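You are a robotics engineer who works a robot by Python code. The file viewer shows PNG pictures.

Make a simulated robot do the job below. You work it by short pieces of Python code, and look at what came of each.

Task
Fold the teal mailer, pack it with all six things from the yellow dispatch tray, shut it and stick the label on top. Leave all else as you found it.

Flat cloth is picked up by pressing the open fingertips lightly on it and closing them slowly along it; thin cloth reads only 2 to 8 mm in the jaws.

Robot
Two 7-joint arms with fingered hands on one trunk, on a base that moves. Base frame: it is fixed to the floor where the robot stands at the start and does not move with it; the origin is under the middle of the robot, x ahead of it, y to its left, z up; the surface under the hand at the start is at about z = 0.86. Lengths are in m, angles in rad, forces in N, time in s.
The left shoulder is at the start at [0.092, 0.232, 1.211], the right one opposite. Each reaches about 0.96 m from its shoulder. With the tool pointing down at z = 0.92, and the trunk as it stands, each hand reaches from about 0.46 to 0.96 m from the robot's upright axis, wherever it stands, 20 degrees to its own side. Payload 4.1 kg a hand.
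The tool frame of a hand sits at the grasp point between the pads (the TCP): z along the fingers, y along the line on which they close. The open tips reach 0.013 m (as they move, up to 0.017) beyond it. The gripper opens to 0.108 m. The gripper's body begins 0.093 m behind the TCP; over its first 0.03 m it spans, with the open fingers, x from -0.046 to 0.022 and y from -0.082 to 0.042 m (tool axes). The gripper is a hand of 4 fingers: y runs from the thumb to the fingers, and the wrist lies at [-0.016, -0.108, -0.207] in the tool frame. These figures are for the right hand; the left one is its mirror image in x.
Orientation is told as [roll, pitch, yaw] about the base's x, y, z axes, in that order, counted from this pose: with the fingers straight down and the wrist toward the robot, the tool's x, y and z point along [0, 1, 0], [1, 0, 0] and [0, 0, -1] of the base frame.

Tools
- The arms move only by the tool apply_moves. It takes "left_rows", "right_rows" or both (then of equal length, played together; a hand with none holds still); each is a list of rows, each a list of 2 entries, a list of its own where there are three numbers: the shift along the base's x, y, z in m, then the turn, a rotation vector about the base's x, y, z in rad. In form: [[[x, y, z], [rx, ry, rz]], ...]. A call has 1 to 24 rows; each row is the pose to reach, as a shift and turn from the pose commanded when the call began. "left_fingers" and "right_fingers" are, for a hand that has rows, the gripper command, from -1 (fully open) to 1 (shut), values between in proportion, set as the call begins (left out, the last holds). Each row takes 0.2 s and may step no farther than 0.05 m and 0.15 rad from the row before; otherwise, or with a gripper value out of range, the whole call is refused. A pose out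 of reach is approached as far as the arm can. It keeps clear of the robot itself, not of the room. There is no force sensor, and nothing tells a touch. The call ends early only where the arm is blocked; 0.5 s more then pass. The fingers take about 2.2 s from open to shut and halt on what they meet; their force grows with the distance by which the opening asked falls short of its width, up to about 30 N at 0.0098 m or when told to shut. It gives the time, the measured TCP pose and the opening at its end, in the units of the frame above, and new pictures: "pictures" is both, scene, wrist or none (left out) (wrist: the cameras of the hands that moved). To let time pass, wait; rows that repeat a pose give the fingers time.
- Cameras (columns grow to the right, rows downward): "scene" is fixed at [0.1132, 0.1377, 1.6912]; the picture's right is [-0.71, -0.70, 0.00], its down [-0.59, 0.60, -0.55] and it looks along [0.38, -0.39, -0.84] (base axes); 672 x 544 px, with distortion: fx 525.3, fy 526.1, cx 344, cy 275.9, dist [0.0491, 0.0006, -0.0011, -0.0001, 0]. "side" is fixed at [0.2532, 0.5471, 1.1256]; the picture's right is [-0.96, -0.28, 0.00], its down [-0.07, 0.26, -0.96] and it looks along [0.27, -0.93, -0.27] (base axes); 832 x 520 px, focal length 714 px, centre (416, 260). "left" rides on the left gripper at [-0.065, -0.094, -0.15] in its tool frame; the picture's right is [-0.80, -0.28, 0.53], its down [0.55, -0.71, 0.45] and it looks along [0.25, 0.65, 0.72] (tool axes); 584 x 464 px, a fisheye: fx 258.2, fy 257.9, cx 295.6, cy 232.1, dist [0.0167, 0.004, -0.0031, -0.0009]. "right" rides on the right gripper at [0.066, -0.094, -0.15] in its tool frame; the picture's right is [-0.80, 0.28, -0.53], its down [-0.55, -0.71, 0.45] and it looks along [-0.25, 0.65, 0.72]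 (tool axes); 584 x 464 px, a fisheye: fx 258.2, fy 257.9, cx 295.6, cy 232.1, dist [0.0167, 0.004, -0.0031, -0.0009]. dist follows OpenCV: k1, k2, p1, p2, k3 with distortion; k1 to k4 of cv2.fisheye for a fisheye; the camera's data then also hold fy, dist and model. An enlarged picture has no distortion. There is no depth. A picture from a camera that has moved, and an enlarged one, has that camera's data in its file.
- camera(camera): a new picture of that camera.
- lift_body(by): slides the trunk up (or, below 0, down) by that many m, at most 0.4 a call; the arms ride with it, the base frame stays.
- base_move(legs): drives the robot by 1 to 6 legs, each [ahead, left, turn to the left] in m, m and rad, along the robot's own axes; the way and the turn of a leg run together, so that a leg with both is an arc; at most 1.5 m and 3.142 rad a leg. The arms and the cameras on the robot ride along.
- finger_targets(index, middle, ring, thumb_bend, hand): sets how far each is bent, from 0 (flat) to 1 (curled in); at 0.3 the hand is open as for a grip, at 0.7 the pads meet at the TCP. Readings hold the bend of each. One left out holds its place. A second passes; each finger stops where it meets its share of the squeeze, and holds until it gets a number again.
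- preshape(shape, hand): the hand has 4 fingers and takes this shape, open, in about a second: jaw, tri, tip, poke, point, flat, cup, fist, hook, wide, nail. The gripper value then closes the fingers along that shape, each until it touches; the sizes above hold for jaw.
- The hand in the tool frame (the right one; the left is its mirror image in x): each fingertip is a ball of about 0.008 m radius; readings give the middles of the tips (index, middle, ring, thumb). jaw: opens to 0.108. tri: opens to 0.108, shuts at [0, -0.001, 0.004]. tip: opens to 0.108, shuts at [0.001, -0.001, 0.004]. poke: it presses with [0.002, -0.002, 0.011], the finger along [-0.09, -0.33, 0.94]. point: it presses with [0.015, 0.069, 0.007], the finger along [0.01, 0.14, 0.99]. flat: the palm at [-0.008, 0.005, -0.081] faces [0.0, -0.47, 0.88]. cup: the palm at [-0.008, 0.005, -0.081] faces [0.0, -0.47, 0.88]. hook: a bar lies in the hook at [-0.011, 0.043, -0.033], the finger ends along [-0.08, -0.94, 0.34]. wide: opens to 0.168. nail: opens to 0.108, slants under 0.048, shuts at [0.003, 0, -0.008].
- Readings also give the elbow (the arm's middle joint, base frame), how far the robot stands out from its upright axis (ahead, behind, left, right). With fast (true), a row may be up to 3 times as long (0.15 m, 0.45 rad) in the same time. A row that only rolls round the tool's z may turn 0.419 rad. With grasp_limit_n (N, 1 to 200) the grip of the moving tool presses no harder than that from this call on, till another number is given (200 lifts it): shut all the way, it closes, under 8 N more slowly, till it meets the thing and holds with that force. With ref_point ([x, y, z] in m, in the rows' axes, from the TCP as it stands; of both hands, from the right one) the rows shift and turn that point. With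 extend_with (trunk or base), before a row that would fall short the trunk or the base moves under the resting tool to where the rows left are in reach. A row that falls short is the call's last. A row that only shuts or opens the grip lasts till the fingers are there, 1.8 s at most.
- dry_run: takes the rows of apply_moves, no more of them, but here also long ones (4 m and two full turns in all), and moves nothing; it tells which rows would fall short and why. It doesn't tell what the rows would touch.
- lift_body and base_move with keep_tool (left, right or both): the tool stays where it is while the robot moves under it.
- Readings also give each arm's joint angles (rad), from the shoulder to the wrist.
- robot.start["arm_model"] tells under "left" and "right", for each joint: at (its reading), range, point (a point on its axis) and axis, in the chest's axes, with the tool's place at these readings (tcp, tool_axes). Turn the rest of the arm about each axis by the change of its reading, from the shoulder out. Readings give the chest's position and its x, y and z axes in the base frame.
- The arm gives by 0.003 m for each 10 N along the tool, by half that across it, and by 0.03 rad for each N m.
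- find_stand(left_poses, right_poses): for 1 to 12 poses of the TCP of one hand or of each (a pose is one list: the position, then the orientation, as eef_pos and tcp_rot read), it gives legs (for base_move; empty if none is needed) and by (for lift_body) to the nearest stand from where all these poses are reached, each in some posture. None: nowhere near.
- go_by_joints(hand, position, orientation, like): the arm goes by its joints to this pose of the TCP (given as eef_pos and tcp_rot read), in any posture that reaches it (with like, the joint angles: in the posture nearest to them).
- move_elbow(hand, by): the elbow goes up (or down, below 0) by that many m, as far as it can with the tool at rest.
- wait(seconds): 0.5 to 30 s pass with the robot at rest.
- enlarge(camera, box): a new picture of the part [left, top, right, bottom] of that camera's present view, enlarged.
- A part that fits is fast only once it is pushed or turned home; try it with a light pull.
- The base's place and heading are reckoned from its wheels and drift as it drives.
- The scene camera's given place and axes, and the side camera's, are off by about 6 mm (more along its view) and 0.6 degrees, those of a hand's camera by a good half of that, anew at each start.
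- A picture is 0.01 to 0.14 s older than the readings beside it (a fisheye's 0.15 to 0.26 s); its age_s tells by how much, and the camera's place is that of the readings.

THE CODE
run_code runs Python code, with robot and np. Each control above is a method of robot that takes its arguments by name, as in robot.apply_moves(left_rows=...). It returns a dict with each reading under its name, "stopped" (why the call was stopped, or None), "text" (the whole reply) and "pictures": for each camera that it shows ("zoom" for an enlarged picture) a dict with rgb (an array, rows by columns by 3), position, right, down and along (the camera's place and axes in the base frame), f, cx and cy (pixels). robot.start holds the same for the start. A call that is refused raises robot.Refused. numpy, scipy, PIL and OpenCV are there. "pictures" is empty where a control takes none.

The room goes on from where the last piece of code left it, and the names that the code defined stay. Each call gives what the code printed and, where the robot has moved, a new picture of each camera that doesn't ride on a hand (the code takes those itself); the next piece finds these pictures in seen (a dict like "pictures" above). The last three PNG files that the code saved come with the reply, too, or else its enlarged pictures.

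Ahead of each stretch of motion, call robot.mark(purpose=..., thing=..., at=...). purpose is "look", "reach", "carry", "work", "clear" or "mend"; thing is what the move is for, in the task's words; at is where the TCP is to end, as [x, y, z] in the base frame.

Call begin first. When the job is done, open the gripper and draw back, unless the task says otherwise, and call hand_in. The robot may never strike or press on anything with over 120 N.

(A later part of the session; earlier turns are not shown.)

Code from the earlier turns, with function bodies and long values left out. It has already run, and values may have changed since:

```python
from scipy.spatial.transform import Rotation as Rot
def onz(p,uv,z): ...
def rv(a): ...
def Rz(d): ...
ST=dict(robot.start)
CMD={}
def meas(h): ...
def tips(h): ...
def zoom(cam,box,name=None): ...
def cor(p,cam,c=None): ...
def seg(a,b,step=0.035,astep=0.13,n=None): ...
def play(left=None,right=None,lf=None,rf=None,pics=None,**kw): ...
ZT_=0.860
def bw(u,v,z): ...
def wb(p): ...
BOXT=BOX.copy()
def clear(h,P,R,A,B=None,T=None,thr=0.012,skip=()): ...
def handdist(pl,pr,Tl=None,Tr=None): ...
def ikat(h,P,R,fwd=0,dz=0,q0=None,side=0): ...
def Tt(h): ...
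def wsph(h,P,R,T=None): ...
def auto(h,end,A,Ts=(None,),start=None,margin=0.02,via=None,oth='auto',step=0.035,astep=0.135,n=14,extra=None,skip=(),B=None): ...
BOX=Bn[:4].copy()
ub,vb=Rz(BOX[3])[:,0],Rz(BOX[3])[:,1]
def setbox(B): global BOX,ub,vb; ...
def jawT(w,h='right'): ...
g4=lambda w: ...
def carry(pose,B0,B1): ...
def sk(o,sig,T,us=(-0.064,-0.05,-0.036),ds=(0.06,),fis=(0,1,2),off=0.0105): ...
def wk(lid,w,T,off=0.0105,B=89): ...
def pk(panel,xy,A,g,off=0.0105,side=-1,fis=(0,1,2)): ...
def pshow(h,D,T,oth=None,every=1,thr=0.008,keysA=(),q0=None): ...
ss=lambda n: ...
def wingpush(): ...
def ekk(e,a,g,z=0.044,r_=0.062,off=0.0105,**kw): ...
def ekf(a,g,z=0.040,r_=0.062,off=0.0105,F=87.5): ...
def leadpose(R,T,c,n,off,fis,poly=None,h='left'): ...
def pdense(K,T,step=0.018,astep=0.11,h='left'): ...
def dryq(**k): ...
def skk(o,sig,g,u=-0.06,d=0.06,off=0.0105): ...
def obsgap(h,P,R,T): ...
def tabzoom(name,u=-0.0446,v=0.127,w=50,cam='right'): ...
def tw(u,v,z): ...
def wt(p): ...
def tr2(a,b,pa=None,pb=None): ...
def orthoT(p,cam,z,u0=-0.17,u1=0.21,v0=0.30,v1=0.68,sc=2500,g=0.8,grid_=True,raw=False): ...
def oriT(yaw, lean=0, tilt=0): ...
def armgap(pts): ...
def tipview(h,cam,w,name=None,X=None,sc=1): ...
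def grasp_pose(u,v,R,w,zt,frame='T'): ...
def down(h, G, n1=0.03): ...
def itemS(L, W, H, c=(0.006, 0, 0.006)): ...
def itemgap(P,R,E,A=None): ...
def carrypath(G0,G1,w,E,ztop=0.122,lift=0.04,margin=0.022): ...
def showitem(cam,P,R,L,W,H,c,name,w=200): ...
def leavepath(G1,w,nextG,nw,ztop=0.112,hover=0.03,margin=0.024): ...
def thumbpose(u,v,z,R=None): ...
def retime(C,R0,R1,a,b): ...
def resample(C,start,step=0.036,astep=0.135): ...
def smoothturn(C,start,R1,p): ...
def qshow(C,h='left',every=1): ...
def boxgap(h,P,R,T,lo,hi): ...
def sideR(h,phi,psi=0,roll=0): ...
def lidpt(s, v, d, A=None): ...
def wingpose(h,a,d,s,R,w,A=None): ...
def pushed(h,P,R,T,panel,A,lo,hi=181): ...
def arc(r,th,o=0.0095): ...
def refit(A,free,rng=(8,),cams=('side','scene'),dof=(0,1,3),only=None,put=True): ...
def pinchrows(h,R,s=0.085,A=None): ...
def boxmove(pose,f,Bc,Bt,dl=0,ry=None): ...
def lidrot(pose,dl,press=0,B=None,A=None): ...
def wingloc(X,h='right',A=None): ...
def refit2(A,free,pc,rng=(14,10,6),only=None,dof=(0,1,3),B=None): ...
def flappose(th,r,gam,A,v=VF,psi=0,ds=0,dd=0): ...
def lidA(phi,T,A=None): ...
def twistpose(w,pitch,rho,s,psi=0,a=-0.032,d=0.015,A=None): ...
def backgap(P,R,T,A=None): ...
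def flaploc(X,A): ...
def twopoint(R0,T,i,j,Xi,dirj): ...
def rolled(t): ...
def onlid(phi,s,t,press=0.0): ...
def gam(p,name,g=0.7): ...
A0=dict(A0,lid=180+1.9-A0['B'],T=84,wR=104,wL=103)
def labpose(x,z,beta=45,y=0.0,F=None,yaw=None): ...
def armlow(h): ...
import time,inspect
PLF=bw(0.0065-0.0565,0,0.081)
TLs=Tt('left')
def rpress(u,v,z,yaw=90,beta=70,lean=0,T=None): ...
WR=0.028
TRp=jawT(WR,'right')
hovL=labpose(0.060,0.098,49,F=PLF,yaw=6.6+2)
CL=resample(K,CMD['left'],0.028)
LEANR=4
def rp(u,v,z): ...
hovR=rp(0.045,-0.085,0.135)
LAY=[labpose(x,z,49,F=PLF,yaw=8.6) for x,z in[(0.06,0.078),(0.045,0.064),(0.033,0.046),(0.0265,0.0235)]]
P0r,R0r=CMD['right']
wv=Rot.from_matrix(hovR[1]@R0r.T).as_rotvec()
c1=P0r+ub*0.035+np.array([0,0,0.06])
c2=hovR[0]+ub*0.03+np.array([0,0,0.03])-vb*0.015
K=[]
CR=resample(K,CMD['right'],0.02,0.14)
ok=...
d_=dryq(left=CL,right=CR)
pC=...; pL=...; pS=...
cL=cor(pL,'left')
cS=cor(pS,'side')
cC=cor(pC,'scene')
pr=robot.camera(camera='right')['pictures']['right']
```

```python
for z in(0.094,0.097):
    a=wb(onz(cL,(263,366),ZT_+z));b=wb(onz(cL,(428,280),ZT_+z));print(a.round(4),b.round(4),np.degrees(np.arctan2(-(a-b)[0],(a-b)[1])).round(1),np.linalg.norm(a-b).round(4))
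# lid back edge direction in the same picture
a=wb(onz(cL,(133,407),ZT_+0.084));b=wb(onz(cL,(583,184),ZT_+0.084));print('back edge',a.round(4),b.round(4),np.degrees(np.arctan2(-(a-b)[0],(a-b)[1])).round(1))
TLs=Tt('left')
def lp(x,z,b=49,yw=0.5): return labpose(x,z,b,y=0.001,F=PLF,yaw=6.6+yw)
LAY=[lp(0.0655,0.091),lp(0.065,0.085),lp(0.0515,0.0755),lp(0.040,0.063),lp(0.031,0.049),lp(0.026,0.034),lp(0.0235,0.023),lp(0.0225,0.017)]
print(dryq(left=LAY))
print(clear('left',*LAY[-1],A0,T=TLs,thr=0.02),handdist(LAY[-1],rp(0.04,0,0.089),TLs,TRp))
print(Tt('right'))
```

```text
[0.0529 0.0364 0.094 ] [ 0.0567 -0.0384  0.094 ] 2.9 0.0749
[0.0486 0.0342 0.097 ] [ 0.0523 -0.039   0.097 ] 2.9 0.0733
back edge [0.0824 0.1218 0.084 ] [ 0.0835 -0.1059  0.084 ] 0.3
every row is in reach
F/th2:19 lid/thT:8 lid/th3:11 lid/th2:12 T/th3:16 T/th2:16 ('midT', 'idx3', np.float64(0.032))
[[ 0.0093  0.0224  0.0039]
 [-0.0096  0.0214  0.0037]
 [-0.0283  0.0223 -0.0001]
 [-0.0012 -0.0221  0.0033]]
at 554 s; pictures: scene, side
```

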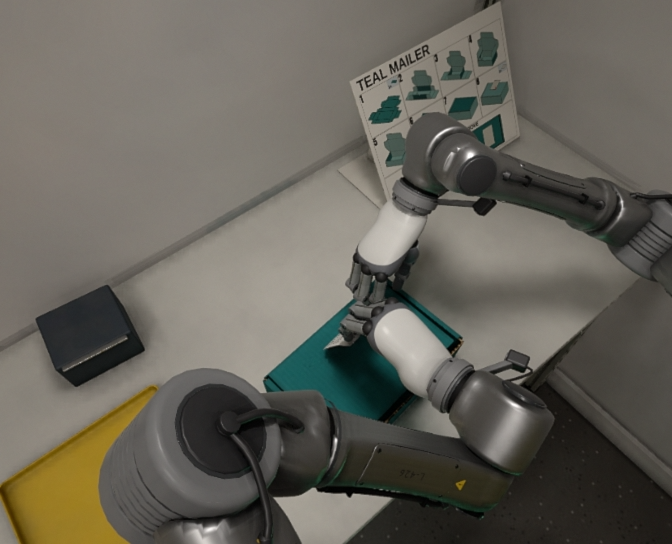

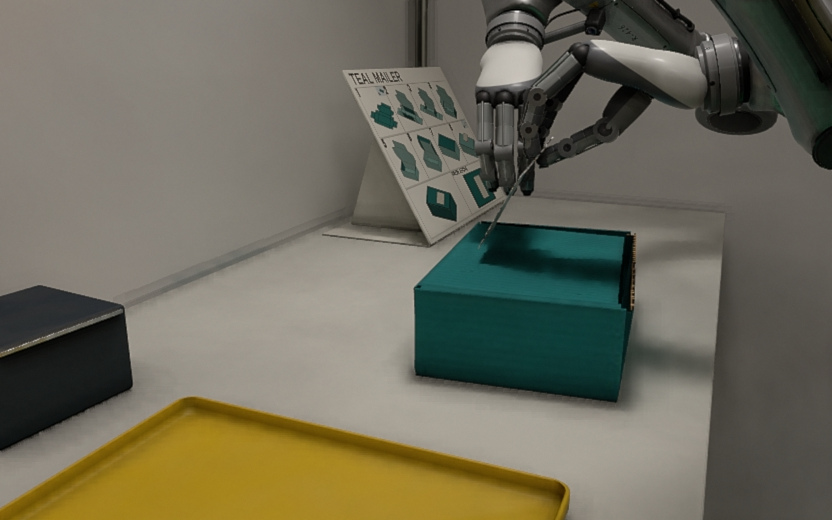

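```python
def lp(x,z,b=49,yw=-0.5): return labpose(x,z,b,y=0.002,F=PLF,yaw=6.6+yw)
LAY=[lp(0.064,0.091),lp(0.0635,0.085),lp(0.0505,0.0755),lp(0.039,0.063),lp(0.030,0.049),lp(0.025,0.034),lp(0.0225,0.024),lp(0.0215,0.018)]
robot.mark(purpose='carry',thing='label',at=list(map(float,LAY[-1][0])))
r=play(left=LAY)
print(ST['left_opening'],armlow('left'),wb(meas('left')[0]),wb(CMD['left'][0]))
pL=zoom('left',[230,200,430,400]);gam(pL,'a.png',0.7)
pS=zoom('side',[430,160,680,330]);gam(pS,'b.png',0.7)
pC=zoom('scene',[250,265,480,485]);gam(pC,'c.png',0.7)
```

```text
0.0 ('elbow', array([-0.148,  0.269,  0.413]), 'j5', array([-0.183,  0.21 ,  0.327]), 'j6', array([-0.297,  0.06 ,  0.188]), 'j7', array([-0.243,  0.066,  0.177]), 'ax6', array([-0.05,  0.93, -0.37]), array([ 1.84,  0.18, -2.12,  2.26,  0.54, -2.03,  2.76])) [-0.0307  0.0004  0.103 ] [-0.0311  0.0018  0.102 ]
at 556 s; pictures: scene, side, a.png, b.png, c.png
```

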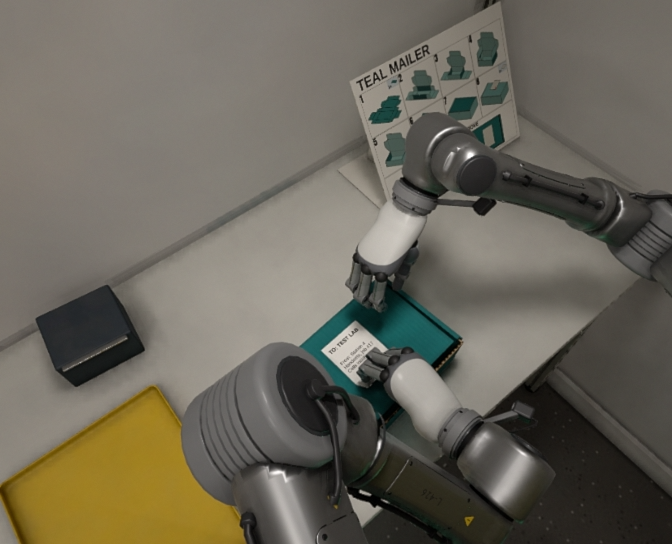

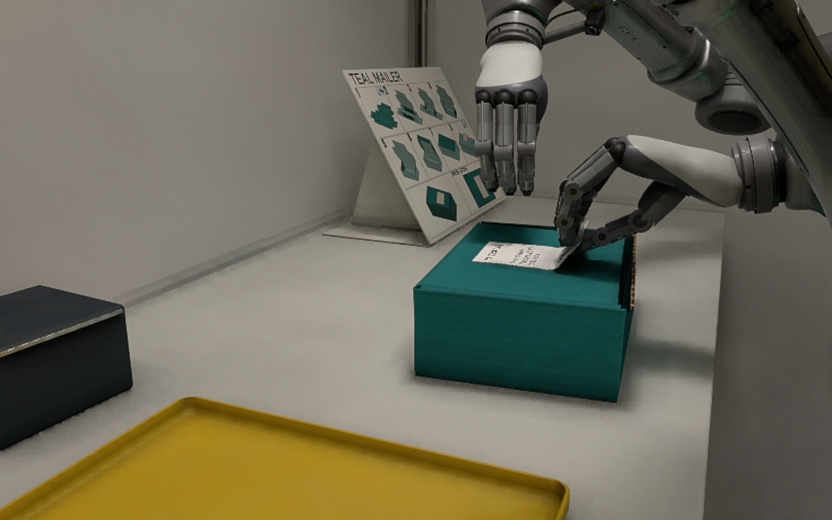

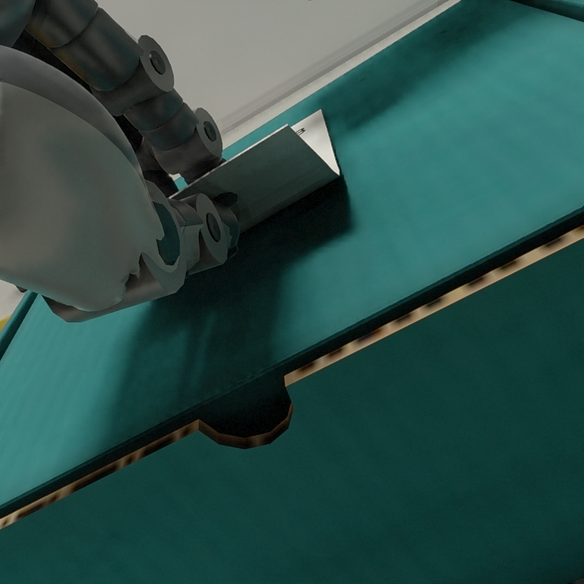

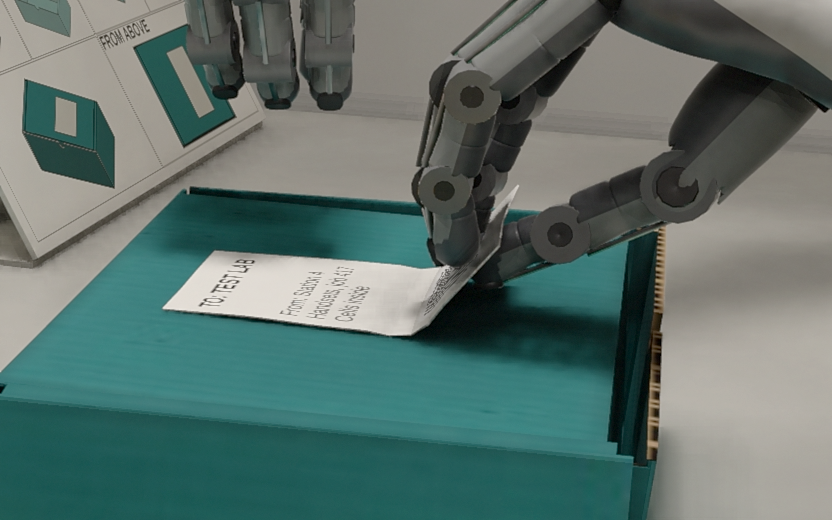

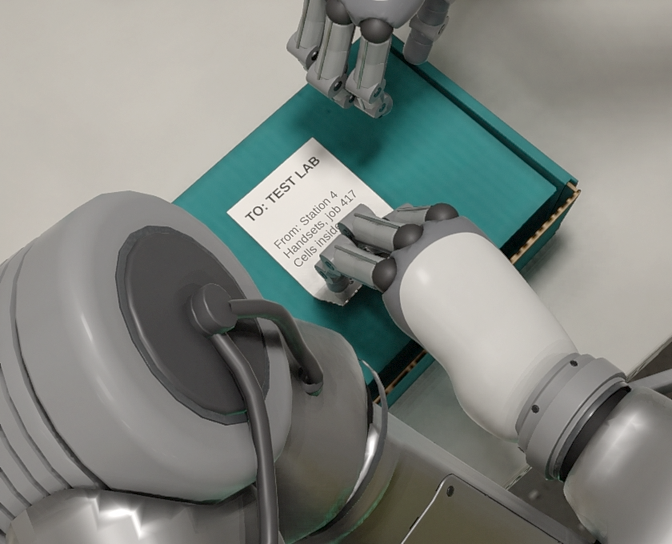

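```python
cL=cor(pL,'left');cS=cor(pS,'side');cC=cor(pC,'scene')
for n,a,b in[('FL',(163,309),(227,212)),('FR',(215,250),(313,137)),('kinkL',(413,335),(315,297))]:
    X,e=tr2(a,b,cS,cC);print(n,wb(X).round(4),round(e,4))
for n,uv in[('lid front right',(557,191)),('lid back right',(393,48))]:
    print(n,wb(onz(cC,uv,ZT_+0.081)).round(4))
for z in(0.10,0.089,0.086):
    P,R=rp(0.04,0,z);print(wb(P+Tt('right')@R.T).round(4).tolist(),handdist(meas('left'),(P,R),Tt('left'),Tt('right')))
```

```text
FL [0.0595 0.0385 0.0826] 0.0006
FR [ 0.0583 -0.0373  0.0829] 0.0004
kinkL [-0.0176  0.0395  0.0815] 0.0002
lid front right [-0.077  -0.1191  0.081 ]
lid back right [ 0.0683 -0.1251  0.081 ]
[[0.0208, 0.0224, 0.1019], [0.0397, 0.0214, 0.1008], [0.0586, 0.0222, 0.1033], [0.0312, -0.0221, 0.101]] ('midT', 'idxT', np.float64(0.031))
[[0.0208, 0.0224, 0.0909], [0.0397, 0.0214, 0.0898], [0.0586, 0.0222, 0.0923], [0.0312, -0.0221, 0.09]] ('ringT', 'idx2', np.float64(0.032))
[[0.0208, 0.0224, 0.0879], [0.0397, 0.0214, 0.0868], [0.0586, 0.0222, 0.0893], [0.0312, -0.0221, 0.087]] ('ringT', 'idx2', np.float64(0.032))
at 556 s; pictures: none, as the robot has not moved
```

```python
TRp=Tt('right')
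tk=rp(0.033,0,0.0845);ab=rp(0.033,0,0.100)
P0r=CMD['right'][0];K=[]
c1=P0r+(ab[0]-P0r)*0.5+np.array([0,0,0.012]);c2=ab[0]+np.array([0,0,0.02])
for t in np.linspace(0,1,41)[1:]: K.append(((1-t)**3*P0r+3*t*(1-t)**2*c1+3*t*t*(1-t)*c2+t**3*ab[0],ab[1]))
C=resample(K,CMD['right'],0.028)+seg(ab,tk,n=3)
print(min(handdist(meas('left'),c,Tt('left'),TRp)[2] for c in C),dryq(right=C))
robot.mark(purpose='work',thing='label (press it onto the lid)',at=list(map(float,tk[0])))
r=play(right=C)
print('err',(wb(meas('right')[0])-wb(CMD['right'][0])).round(4),wb(tips('right')).round(4).tolist())
pS=zoom('side',[430,160,680,330]);gam(pS,'b.png',0.7)
pC=zoom('scene',[250,265,480,485]);gam(pC,'c.png',0.7)
```

```text
0.025 every row is in reach
err [ 0.0002 -0.0003  0.0045] [[0.0143, 0.0227, 0.0901], [0.0332, 0.0217, 0.089], [0.0521, 0.0226, 0.0916], [0.0248, -0.0218, 0.0893]]
at 558 s; pictures: scene, side, b.png, c.png
```

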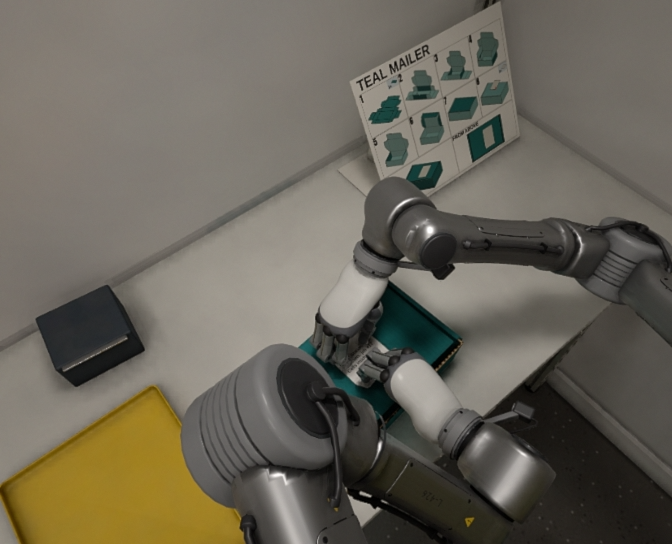

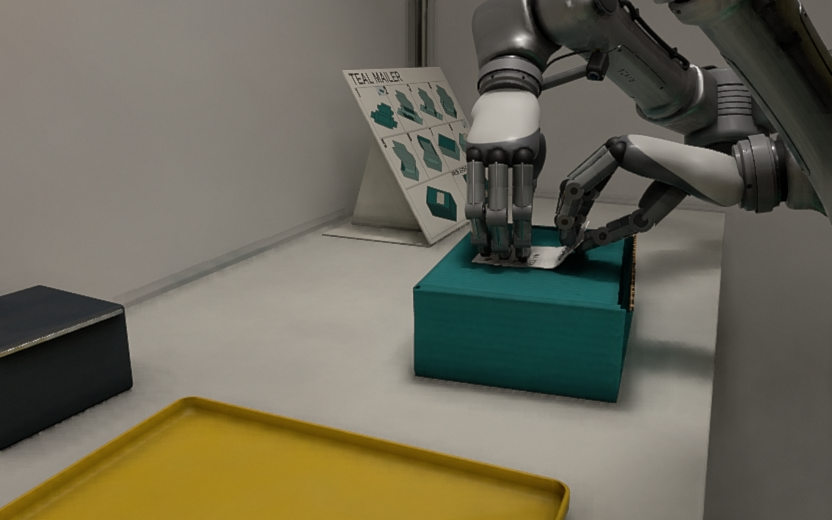

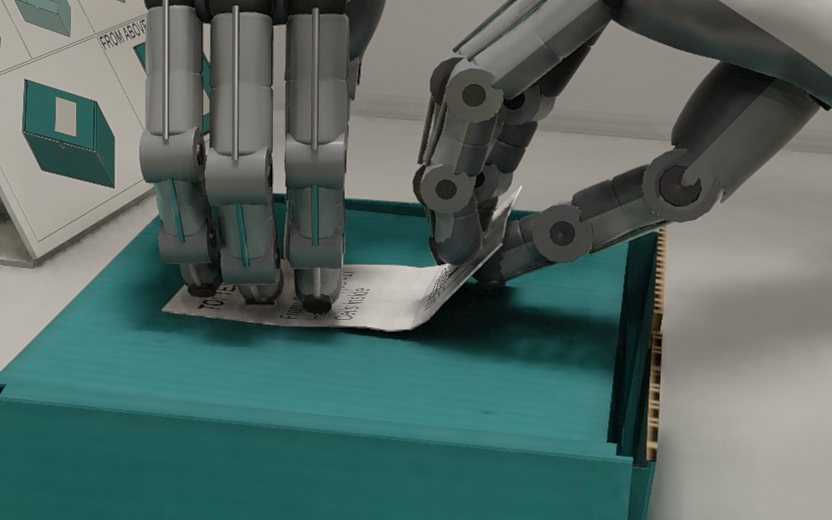

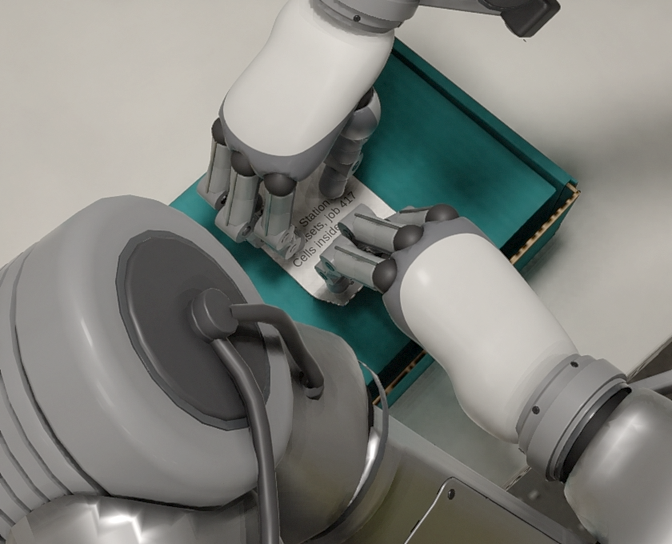

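```python
Pl,Rl=CMD['left'];Z=np.array([0,0,1.])
def lo(du,dz,dv=0,yaw=0,db=0):
    return Pl+ub*du+vb*dv+Z*dz, oriT(6.6-0.5+yaw,0,-(90-49-db))
REL=[lo(0,0.003),lo(-0.002,0.007),lo(-0.008,0.011),lo(-0.019,0.017,0,0,1),lo(-0.032,0.027,0.002,-1,3),lo(-0.043,0.043,0.012,-3,6)]
endL=(tw(-0.03,0.33,0.24),oriT(-10,0,-20))
a=REL[-1][0];c1=a+(-ub*0.02+Z*0.04+vb*0.04);c2=endL[0]-vb*0.08
wv=Rot.from_matrix(endL[1]@REL[-1][1].T).as_rotvec()
K=[((1-t)**3*a+3*t*(1-t)**2*c1+3*t*t*(1-t)*c2+t**3*endL[0],rv(wv*t)@REL[-1][1]) for t in np.linspace(0,1,41)[1:]]
OUT=resample(K,REL[-1],0.036)
print(len(OUT),dryq(left=REL+OUT))
T24=jawT(0.024,'left');T108=jawT(0.108,'left')
for c in REL: print(clear('left',*c,A0,T=T24,thr=0.015),handdist(c,meas('right'),T24,TRp))
for i,c in enumerate(OUT):
    T=jawT(min(0.108,0.024+0.011*(i+2)),'left');print(wb(c[0]).round(3),clear('left',*c,A0,T=T,thr=0.02),handdist(c,meas('right'),T,TRp))
```

```text
9 left hand would fall short: row 7, 8, 9, 10, 11, 12, 13, 14, 15 (row 7: joint 4, 6 at its end (1 is at the shoulder); short by 0.008 m and 0.017 rad; another posture of the arm reaches the last pose; with extend_with the robot looks for a place from which the 
F/th3:11 F/th2:11 lid/thT:4 lid/th3:7 lid/th2:10 T/th3:10 T/th2:10 ('ringT', 'idx2', np.float64(0.015))
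F/th3:13 F/th2:13 lid/thT:8 lid/th3:11 lid/th2:14 T/th3:14 T/th2:14 ('ringT', 'idx2', np.float64(0.016))
F/th3:14 F/th2:14 lid/thT:12 ('ringT', 'idx2', np.float64(0.023))
 ('ringT', 'idx2', np.float64(0.034))
 ('ringT', 'idx1', np.float64(0.046))
 ('mid2', 'palm', np.float64(0.052))
[-0.073  0.039  0.165]  ('mid2', 'palm', np.float64(0.041))
[-0.06   0.065  0.181]  ('idxT', 'palm', np.float64(0.03))
[-0.044  0.091  0.194]  ('idxT', 'palm', np.float64(0.033))
[-0.026  0.116  0.205]  ('idxT', 'palm', np.float64(0.053))
[-0.008  0.142  0.216]  ('idxT', 'palm', np.float64(0.076))
[0.009 0.168 0.224]  ('idxT', 'palm', np.float64(0.104))
[0.025 0.196 0.232]  ('idxT', 'palm', np.float64(0.134))
[0.038 0.226 0.238]  ('idxT', 'palm', np.float64(0.164))
[0.044 0.258 0.24 ]  ('idxT', 'palm', np.float64(0.193))
at 558 s; pictures: scene, side
```

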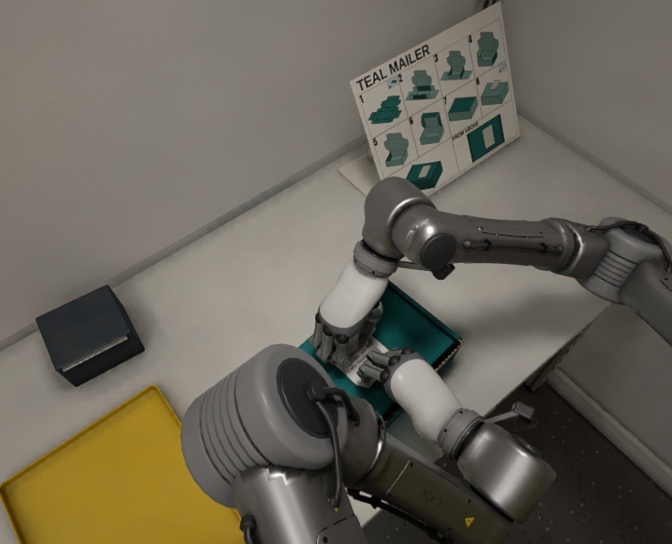

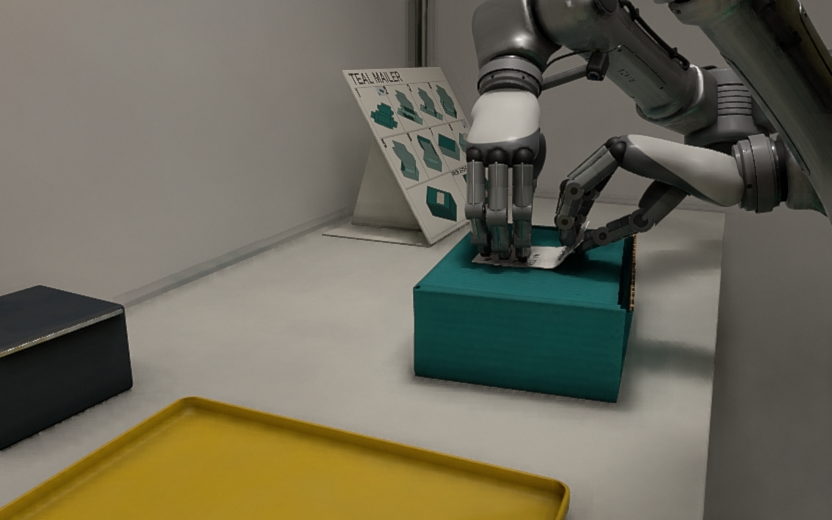

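```python
REL=[lo(0,0.003),lo(-0.002,0.007),lo(-0.008,0.011,0,-1),lo(-0.019,0.017,0,-4,1),lo(-0.031,0.026,0.004,-9,3),lo(-0.039,0.040,0.018,-15,5)]
for yw,tl,e_ in[(-35,-25,(0.0,0.31,0.24)),(-45,-25,(0.0,0.29,0.23))]:
    endL=(tw(*e_),oriT(yw,0,tl))
    a=REL[-1][0];c1=a+(-ub*0.01+Z*0.03+vb*0.05);c2=endL[0]-vb*0.06-ub*0.03
    wv=Rot.from_matrix(endL[1]@REL[-1][1].T).as_rotvec()
    K=[((1-t)**3*a+3*t*(1-t)**2*c1+3*t*t*(1-t)*c2+t**3*endL[0],rv(wv*(1-(1-t)**1.5))@REL[-1][1]) for t in np.linspace(0,1,41)[1:]]
    OUT=resample(K,REL[-1],0.036)
    d_=dryq(left=REL+OUT);print(yw,len(OUT),d_)
    if 'every row' in d_: break
for c in REL: print(clear('left',*c,A0,T=T24,thr=0.015),handdist(c,meas('right'),T24,TRp))
for i,c in enumerate(OUT):
    T=jawT(min(0.108,0.024+0.011*(i+2)),'left');print(wb(c[0]).round(3),clear('left',*c,A0,T=T,thr=0.02),handdist(c,meas('right'),T,TRp))
```

```text
-35 8 every row is in reach
F/th3:11 F/th2:11 lid/thT:4 lid/th3:7 lid/th2:10 T/th3:10 T/th2:10 ('ringT', 'idx2', np.float64(0.015))
F/th3:13 F/th2:13 lid/thT:8 lid/th3:11 lid/th2:14 T/th3:14 T/th2:14 ('ringT', 'idx2', np.float64(0.016))
F/th3:14 F/th2:14 lid/thT:12 ('ringT', 'idx2', np.float64(0.022))
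 ('ringT', 'idx2', np.float64(0.032))
 ('ringT', 'idx1', np.float64(0.041))
 ('ring2', 'palm', np.float64(0.046))
[-0.065  0.049  0.16 ]  ('mid2', 'palm', np.float64(0.033))
[-0.05   0.076  0.176]  ('idxT', 'palm', np.float64(0.026))
[-0.032  0.102  0.191]  ('idxT', 'palm', np.float64(0.029))
[-0.011  0.128  0.204]  ('idxT', 'palm', np.float64(0.05))
[0.01  0.153 0.217]  ('idxT', 'palm', np.float64(0.072))
[0.031 0.179 0.227]  ('idxT', 'palm', np.float64(0.1))
[0.052 0.205 0.236]  ('idxT', 'palm', np.float64(0.129))
[0.071 0.235 0.24 ]  ('idxT', 'palm', np.float64(0.159))
at 558 s; pictures: scene, side
```

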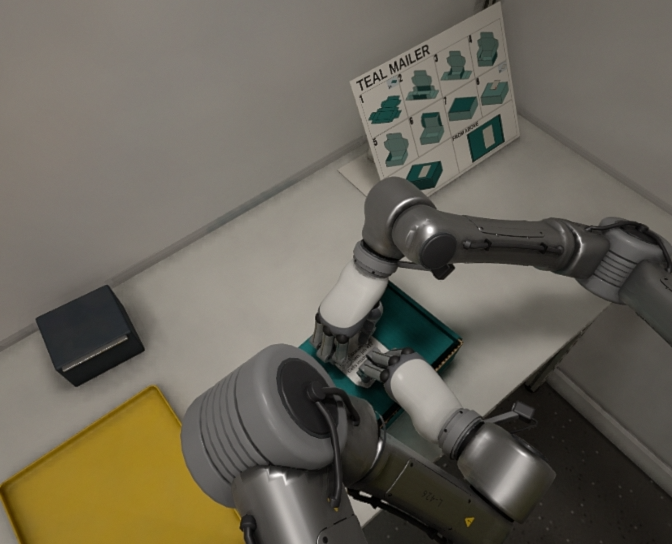

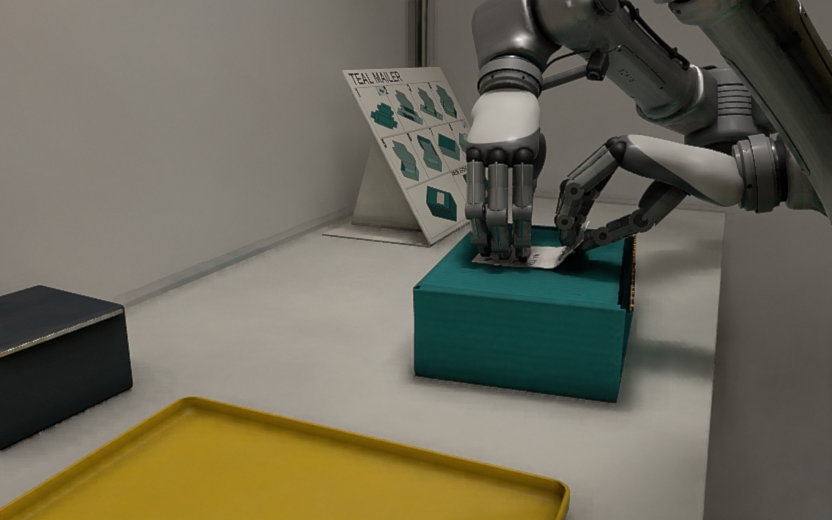

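```python
robot.mark(purpose='clear',thing='label',at=list(map(float,endL[0])))
r=play(left=REL,lf=g4(0.024))
print(ST['left_opening'],wb(tips('left')).round(3).tolist())
pS=zoom('side',[430,160,680,330]);gam(pS,'a.png',0.7)
if not r.get('stopped') and ST['left_opening']>0.015:
    r=play(left=OUT,lf=-1)
print(ST['left_opening'],armlow('left'))
print('err',(wb(meas('right')[0])-wb(CMD['right'][0])).round(4))
pS=zoom('side',[430,160,680,330]);gam(pS,'b.png',0.7)
pC=zoom('scene',[250,265,480,485]);gam(pC,'c.png',0.7)
```

```text
0.0302 [[-0.053, 0.005, 0.148], [-0.048, 0.024, 0.149], [-0.046, 0.042, 0.152], [-0.088, 0.026, 0.122]]
0.0993 ('elbow', array([-0.272,  0.47 ,  0.066]), 'j5', array([-0.224,  0.444,  0.162]), 'j6', array([-0.147,  0.432,  0.383]), 'j7', array([-0.107,  0.404,  0.357]), 'ax6', array([-0.72, -0.69, -0.12]), array([ 0.66,  0.35,  0.05,  2.33,  0.78, -1.75,  0.14]))
err [-0.0005 -0.0004  0.0045]
at 565 s; pictures: scene, side, a.png, b.png, c.png
```

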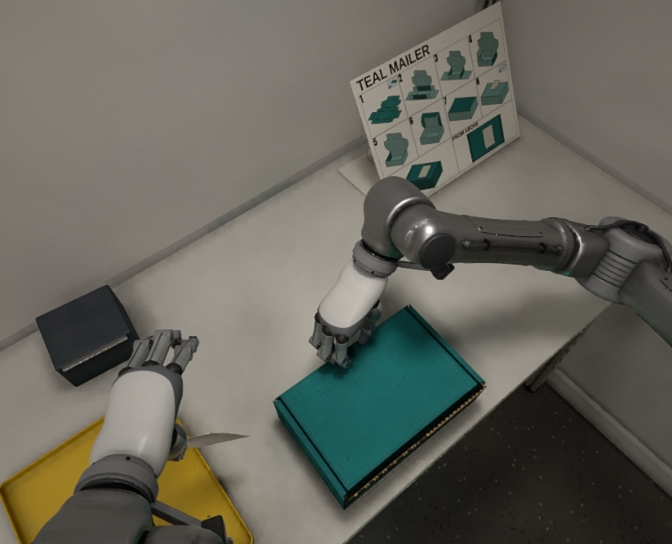

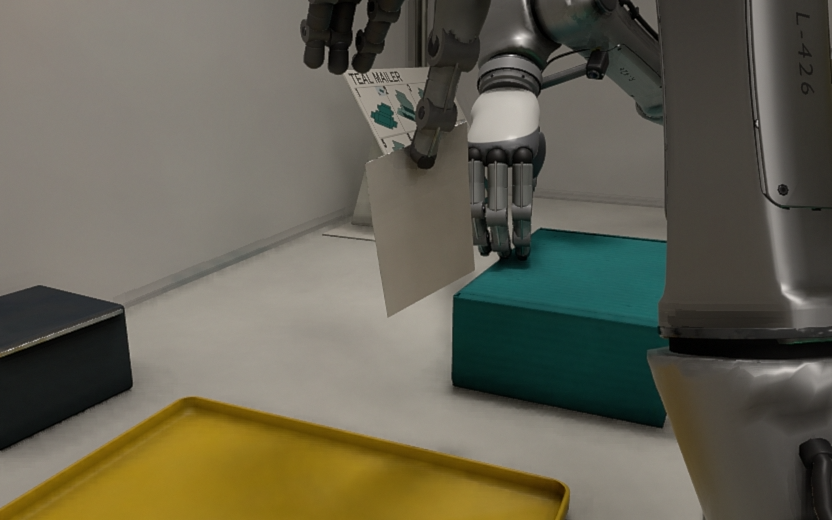

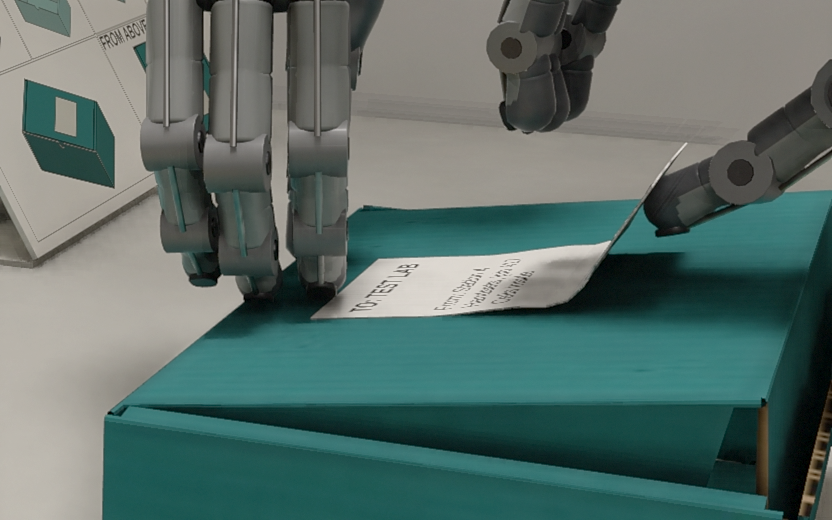

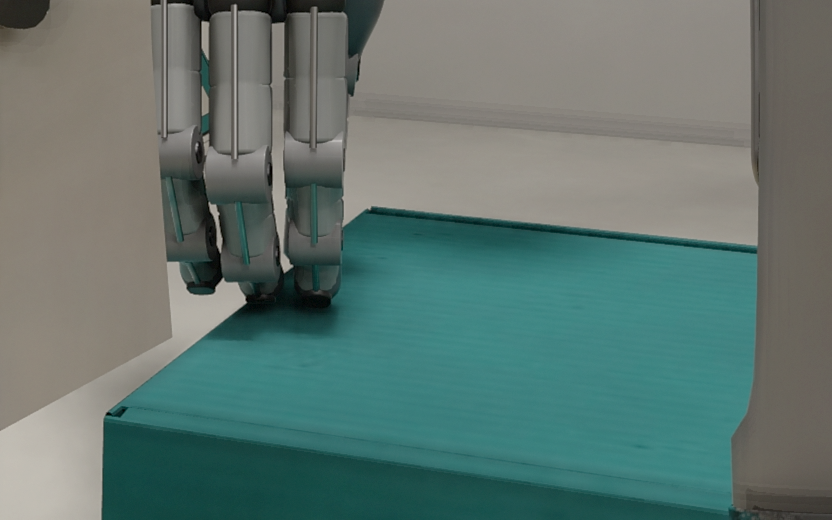

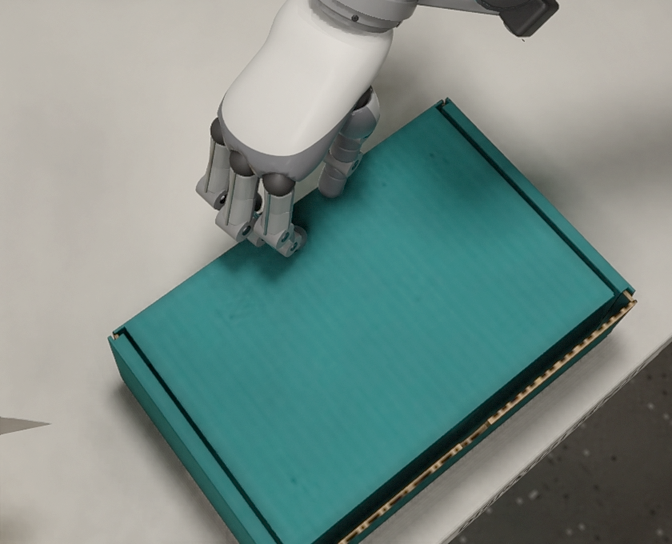

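```python
pl=robot.camera(camera='left')['pictures']['left'];gam(pl,'a.png',0.7)
pS=zoom('side',[340,100,500,200]);gam(pS,'b.png',0.6)
pC=zoom('scene',[250,275,510,525]);gam(pC,'c.png',0.7)
print(wt(tips('left')).round(4),Tt('left'),ST['left_bend'],ST['right_bend'],wt(tips('right')).round(4))
```

```text
[[ 0.0426  0.2705  0.2632]
 [ 0.0527  0.2852  0.2628]
 [ 0.0631  0.3005  0.2658]
 [-0.0369  0.3447  0.2137]] [[-0.0079  0.061   0.0039]
 [ 0.0099  0.0606  0.0042]
 [ 0.0284  0.0617  0.0014]
 [ 0.0071 -0.0576  0.0025]] [0.31, 0.3, 0.3, 0.36] [0.61, 0.61, 0.59, 0.59] [[-0.0314  0.0904  0.0897]
 [-0.0137  0.0924  0.089 ]
 [ 0.0049  0.0966  0.0916]
 [-0.0168  0.05    0.0896]]
at 568 s; pictures: a.png, b.png, c.png
```

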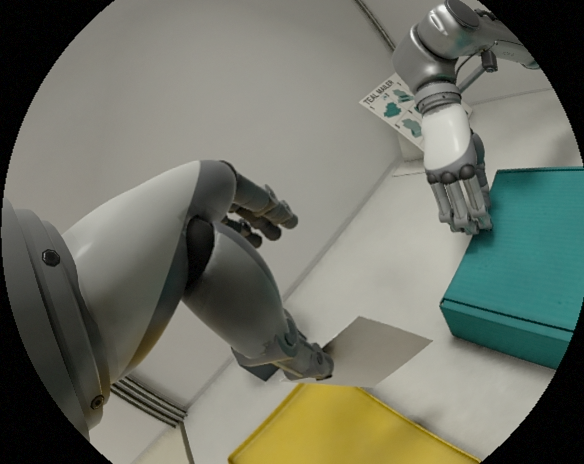

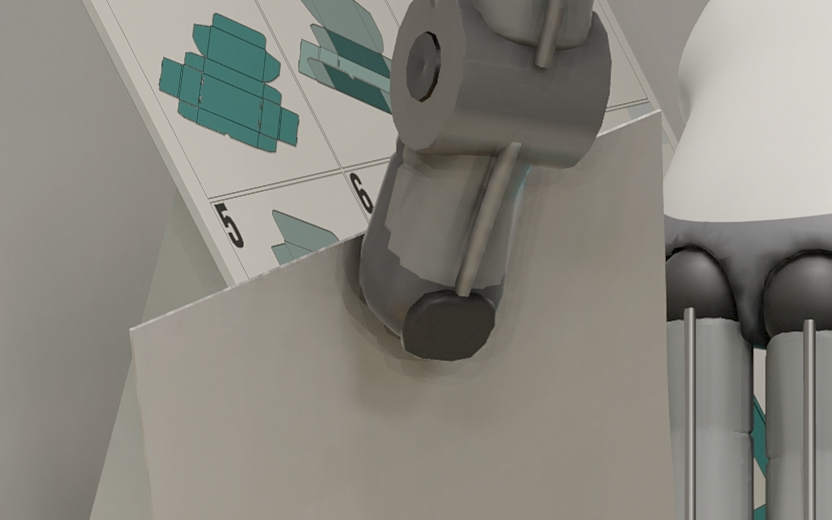

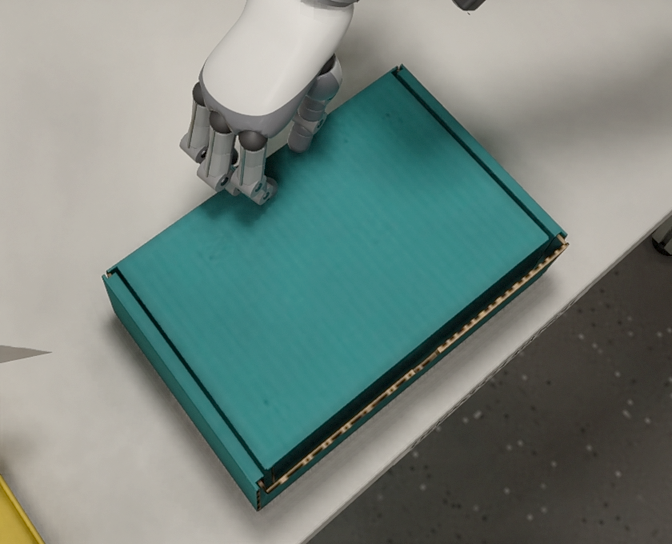

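```python
pL=zoom('left',[270,290,450,410]);gam(pL,'a.png',0.6)
pr=robot.camera(camera='right')['pictures']['right'];gam(pr,'b.png',0.7)
pC2=zoom('scene',[150,400,270,480]);gam(pC2,'c.png',0.6)
cC=cor(pC,'scene')
cs_={}
for n,uv,z in[('lidBL',(118,268),0.083),('lidBR',(394,71),0.083),('lidFR',(550,238),0.079),('lidFL',(263,470),0.079),('frontL bottom',(257,511),0.003)]:
    cs_[n]=wt(onz(cC,uv,ZT_+z));print(n,cs_[n].round(4))
ctr=np.mean([cs_[k] for k in('lidBL','lidBR','lidFR','lidFL')],0);d1=cs_['lidBL']-cs_['lidBR']+cs_['lidFL']-cs_['lidFR'];print(ctr,np.degrees(np.arctan2(-d1[0],d1[1])))
```

```text
lidBL [-0.0116  0.2063  0.083 ]
lidBR [-0.0145 -0.0412  0.083 ]
lidFR [-0.1773 -0.0381  0.079 ]
lidFL [-0.1718  0.2097  0.079 ]
frontL bottom [-0.1781  0.2195  0.003 ]
[-0.0938  0.0842  0.081 ] -0.9720105686149693
at 571 s; pictures: a.png, b.png, c.png
```

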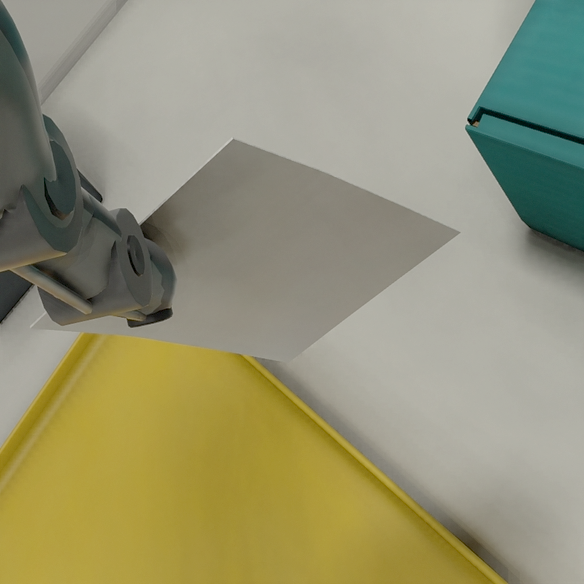

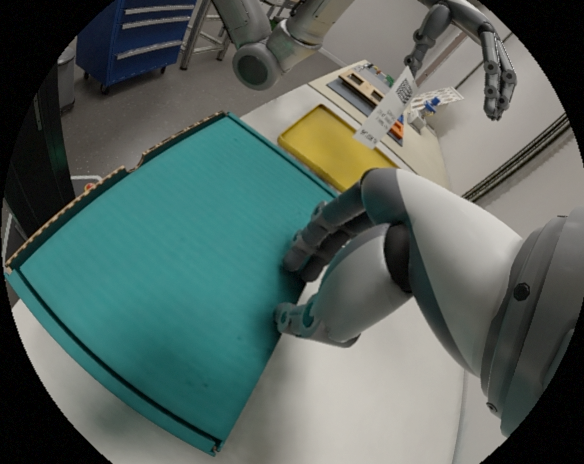

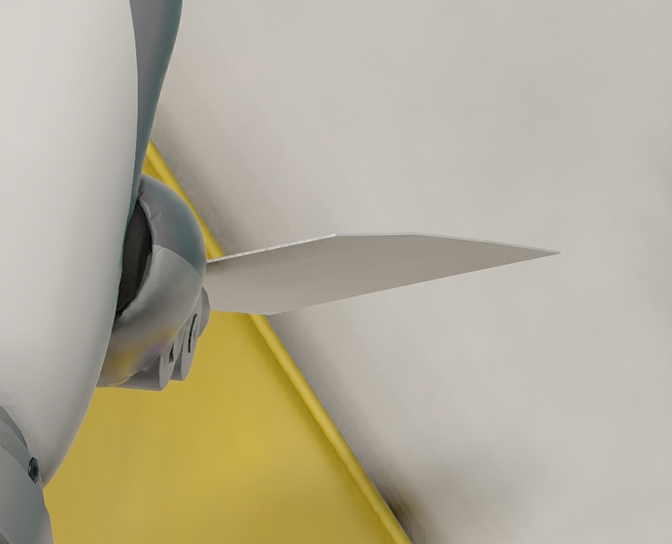

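```python
cL=cor(pL,'left');cS=cor(pS,'side');cC2=cor(pC2,'scene');cS0=cor(seen['side'],'side')
Q={}
for n,a,b,pa,pb in[('TR',(234,139),(337,235),cL,cC2),('TR2',(234,139),(661,110),cL,cS),('TL',(30,328),(130,329),cL,cS),('BR',(460,232),(560,253),cL,cC2),('BR2',(460,232),(474,270),cL,cS0),('BL',(288,362),(272,315),cL,cC2),('BL2',(288,362),(388,317),cL,cS0)]:
    X,e=tr2(a,b,pa,pb);Q[n]=X;P,R=meas('left');print(n,wt(X).round(4),round(e,4),'tool',((X-P)@R).round(4))
P,R=meas('left')
TLc,TRc,BLc,BRc=Q['TL'],Q['TR2'],Q['BL2'],Q['BR2']
print('w',np.linalg.norm(TLc-TRc),np.linalg.norm(BLc-BRc),'l',np.linalg.norm(TLc-BLc),np.linalg.norm(TRc-BRc))
e1=(BLc+BRc-TLc-TRc);e1/=np.linalg.norm(e1);e2=(TLc+BLc-TRc-BRc);e2-=e1*(e2@e1);e2/=np.linalg.norm(e2);e3=np.cross(e1,e2)
print('long axis tool',(e1@R).round(3),'width',(e2@R).round(3),'normal',(e3@R).round(3))
th=tips('left')[3]-(TLc+TRc)/2;print('thumb in label coords',np.round([th@e1,th@e2,th@e3],4))
```

```text
TR [-0.0508  0.3103  0.2313] 0.0019 tool [-0.029  -0.0424 -0.0099]
TR2 [-0.0504  0.3093  0.2305] 0.0005 tool [-0.0296 -0.042  -0.0087]
TL [-0.0118  0.372   0.2104] 0.0002 tool [ 0.0438 -0.0546  0.0076]
BR [-0.0469  0.2734  0.1275] 0.0007 tool [-0.0572 -0.0648  0.0943]
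BR2 [-0.0451  0.2721  0.1239] 0.0006 tool [-0.0572 -0.0644  0.0984]
BL [-0.0089  0.3346  0.1065] 0.0006 tool [ 0.0147 -0.0776  0.1116]
BL2 [-0.0075  0.3343  0.1041] 0.0001 tool [ 0.0153 -0.0774  0.1144]
w 0.0762681403136001 0.07538159656504255 l 0.11279639153227847 0.11295768115792446
long axis tool [-0.249 -0.2    0.948] width [ 0.961 -0.17   0.217] normal [0.118 0.965 0.235]
thumb in label coords [ 0.0048  0.0022 -0.0083]
at 571 s; pictures: none, as the robot has not moved
```

```python
SK=-0.97
c_=tw(-0.0938,0.0842,0);yaw_=BOXT[3]+SK
Bn=np.array([c_[0],c_[1],BOX[2],yaw_]);Bn[:2]-=0.0065*Rz(yaw_)[:2,0]
print(BOX,BOXT);setbox(Bn);print(BOX,wt(bw(0,0,0)))
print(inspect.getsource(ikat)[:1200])
E1=e1@R;E2=e2@R;E3=e3@R  # label axes in the left tool frame (jaw open)
def Rlab(alpha,E1=None,E2=None,yaw=0):
    # hand orientation that puts the label's long axis alpha below +u and its width along v
    a=np.radians(alpha);M=Rz(BOX[3]+yaw);w1=M@np.array([np.cos(a),0,-np.sin(a)]);w2=M@np.array([0,1.,0])
    return np.c_[w1,w2,np.cross(w1,w2)]@np.c_[E1,E2,np.cross(E1,E2)].T
for al in(65,75,85):
    Rr=Rlab(al,E1,E2);print(al,'tool z',(Rr[:,2]@Rz(BOX[3])).round(2),'tool y',(Rr[:,1]@Rz(BOX[3])).round(2))
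T30=jawT(0.03,'left');TW=jawT(0.1,'right')
def rpw(u,v,z,beta=90,lean=4,T=None):
    T=TW if T is None else T
    R=oriT(SK+90,lean,-(90-beta));return bw(u,v+0.058,z)-R@T[1],R
for Rr in(Rlab(75,E1,E2),oriT(SK,0,-25)):
    lay=(bw(-0.056,0,0.092)-Rr@T30[3],Rr);hov=(bw(0.0,0,0.21)-Rr@T30[3],Rr)
    C=seg(CMD['left'],hov)+seg(hov,lay)
    print(dryq(left=C));qshow(C,'left',3)
    print(clear('left',*lay,A0,T=T30,thr=0.015),handdist(lay,rpw(0.045,0,0.088),T30,TW),handdist(hov,rpw(0.045,-0.15,0.14),T30,TW))
```

```text
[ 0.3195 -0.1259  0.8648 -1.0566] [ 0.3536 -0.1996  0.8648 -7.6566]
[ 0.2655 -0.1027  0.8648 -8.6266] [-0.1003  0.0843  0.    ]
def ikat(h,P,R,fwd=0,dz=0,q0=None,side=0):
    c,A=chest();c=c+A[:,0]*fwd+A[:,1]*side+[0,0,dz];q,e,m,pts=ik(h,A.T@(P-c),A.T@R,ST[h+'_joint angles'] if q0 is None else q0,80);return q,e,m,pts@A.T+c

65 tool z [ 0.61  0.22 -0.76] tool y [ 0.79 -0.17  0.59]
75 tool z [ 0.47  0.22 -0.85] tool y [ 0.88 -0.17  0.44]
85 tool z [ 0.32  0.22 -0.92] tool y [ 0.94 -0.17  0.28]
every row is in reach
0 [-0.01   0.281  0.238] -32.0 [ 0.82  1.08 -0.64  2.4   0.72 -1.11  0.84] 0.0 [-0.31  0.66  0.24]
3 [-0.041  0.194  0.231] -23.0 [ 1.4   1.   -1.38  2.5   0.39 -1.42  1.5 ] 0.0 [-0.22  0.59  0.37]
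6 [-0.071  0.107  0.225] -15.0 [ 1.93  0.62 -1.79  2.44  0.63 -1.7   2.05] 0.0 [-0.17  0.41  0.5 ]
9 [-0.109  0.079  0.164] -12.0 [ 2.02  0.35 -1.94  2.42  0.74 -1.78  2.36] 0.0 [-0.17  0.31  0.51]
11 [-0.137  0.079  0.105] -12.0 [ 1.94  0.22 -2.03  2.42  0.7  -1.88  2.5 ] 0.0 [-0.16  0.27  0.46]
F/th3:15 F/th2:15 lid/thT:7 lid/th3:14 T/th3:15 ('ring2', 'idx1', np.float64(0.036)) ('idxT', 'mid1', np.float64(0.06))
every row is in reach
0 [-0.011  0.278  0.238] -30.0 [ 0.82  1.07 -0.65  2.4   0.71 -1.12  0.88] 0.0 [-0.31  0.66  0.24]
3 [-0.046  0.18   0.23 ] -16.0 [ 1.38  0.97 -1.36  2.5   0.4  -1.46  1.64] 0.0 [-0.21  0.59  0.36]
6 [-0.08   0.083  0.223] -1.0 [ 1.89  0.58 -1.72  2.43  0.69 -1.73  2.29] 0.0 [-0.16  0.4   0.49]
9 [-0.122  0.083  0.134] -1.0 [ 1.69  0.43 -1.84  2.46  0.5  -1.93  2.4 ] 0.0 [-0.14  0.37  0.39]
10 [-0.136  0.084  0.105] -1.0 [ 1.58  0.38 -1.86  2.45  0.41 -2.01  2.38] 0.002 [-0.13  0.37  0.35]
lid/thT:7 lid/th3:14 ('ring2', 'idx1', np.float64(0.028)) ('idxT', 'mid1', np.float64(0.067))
at 575 s; pictures: scene, side
```

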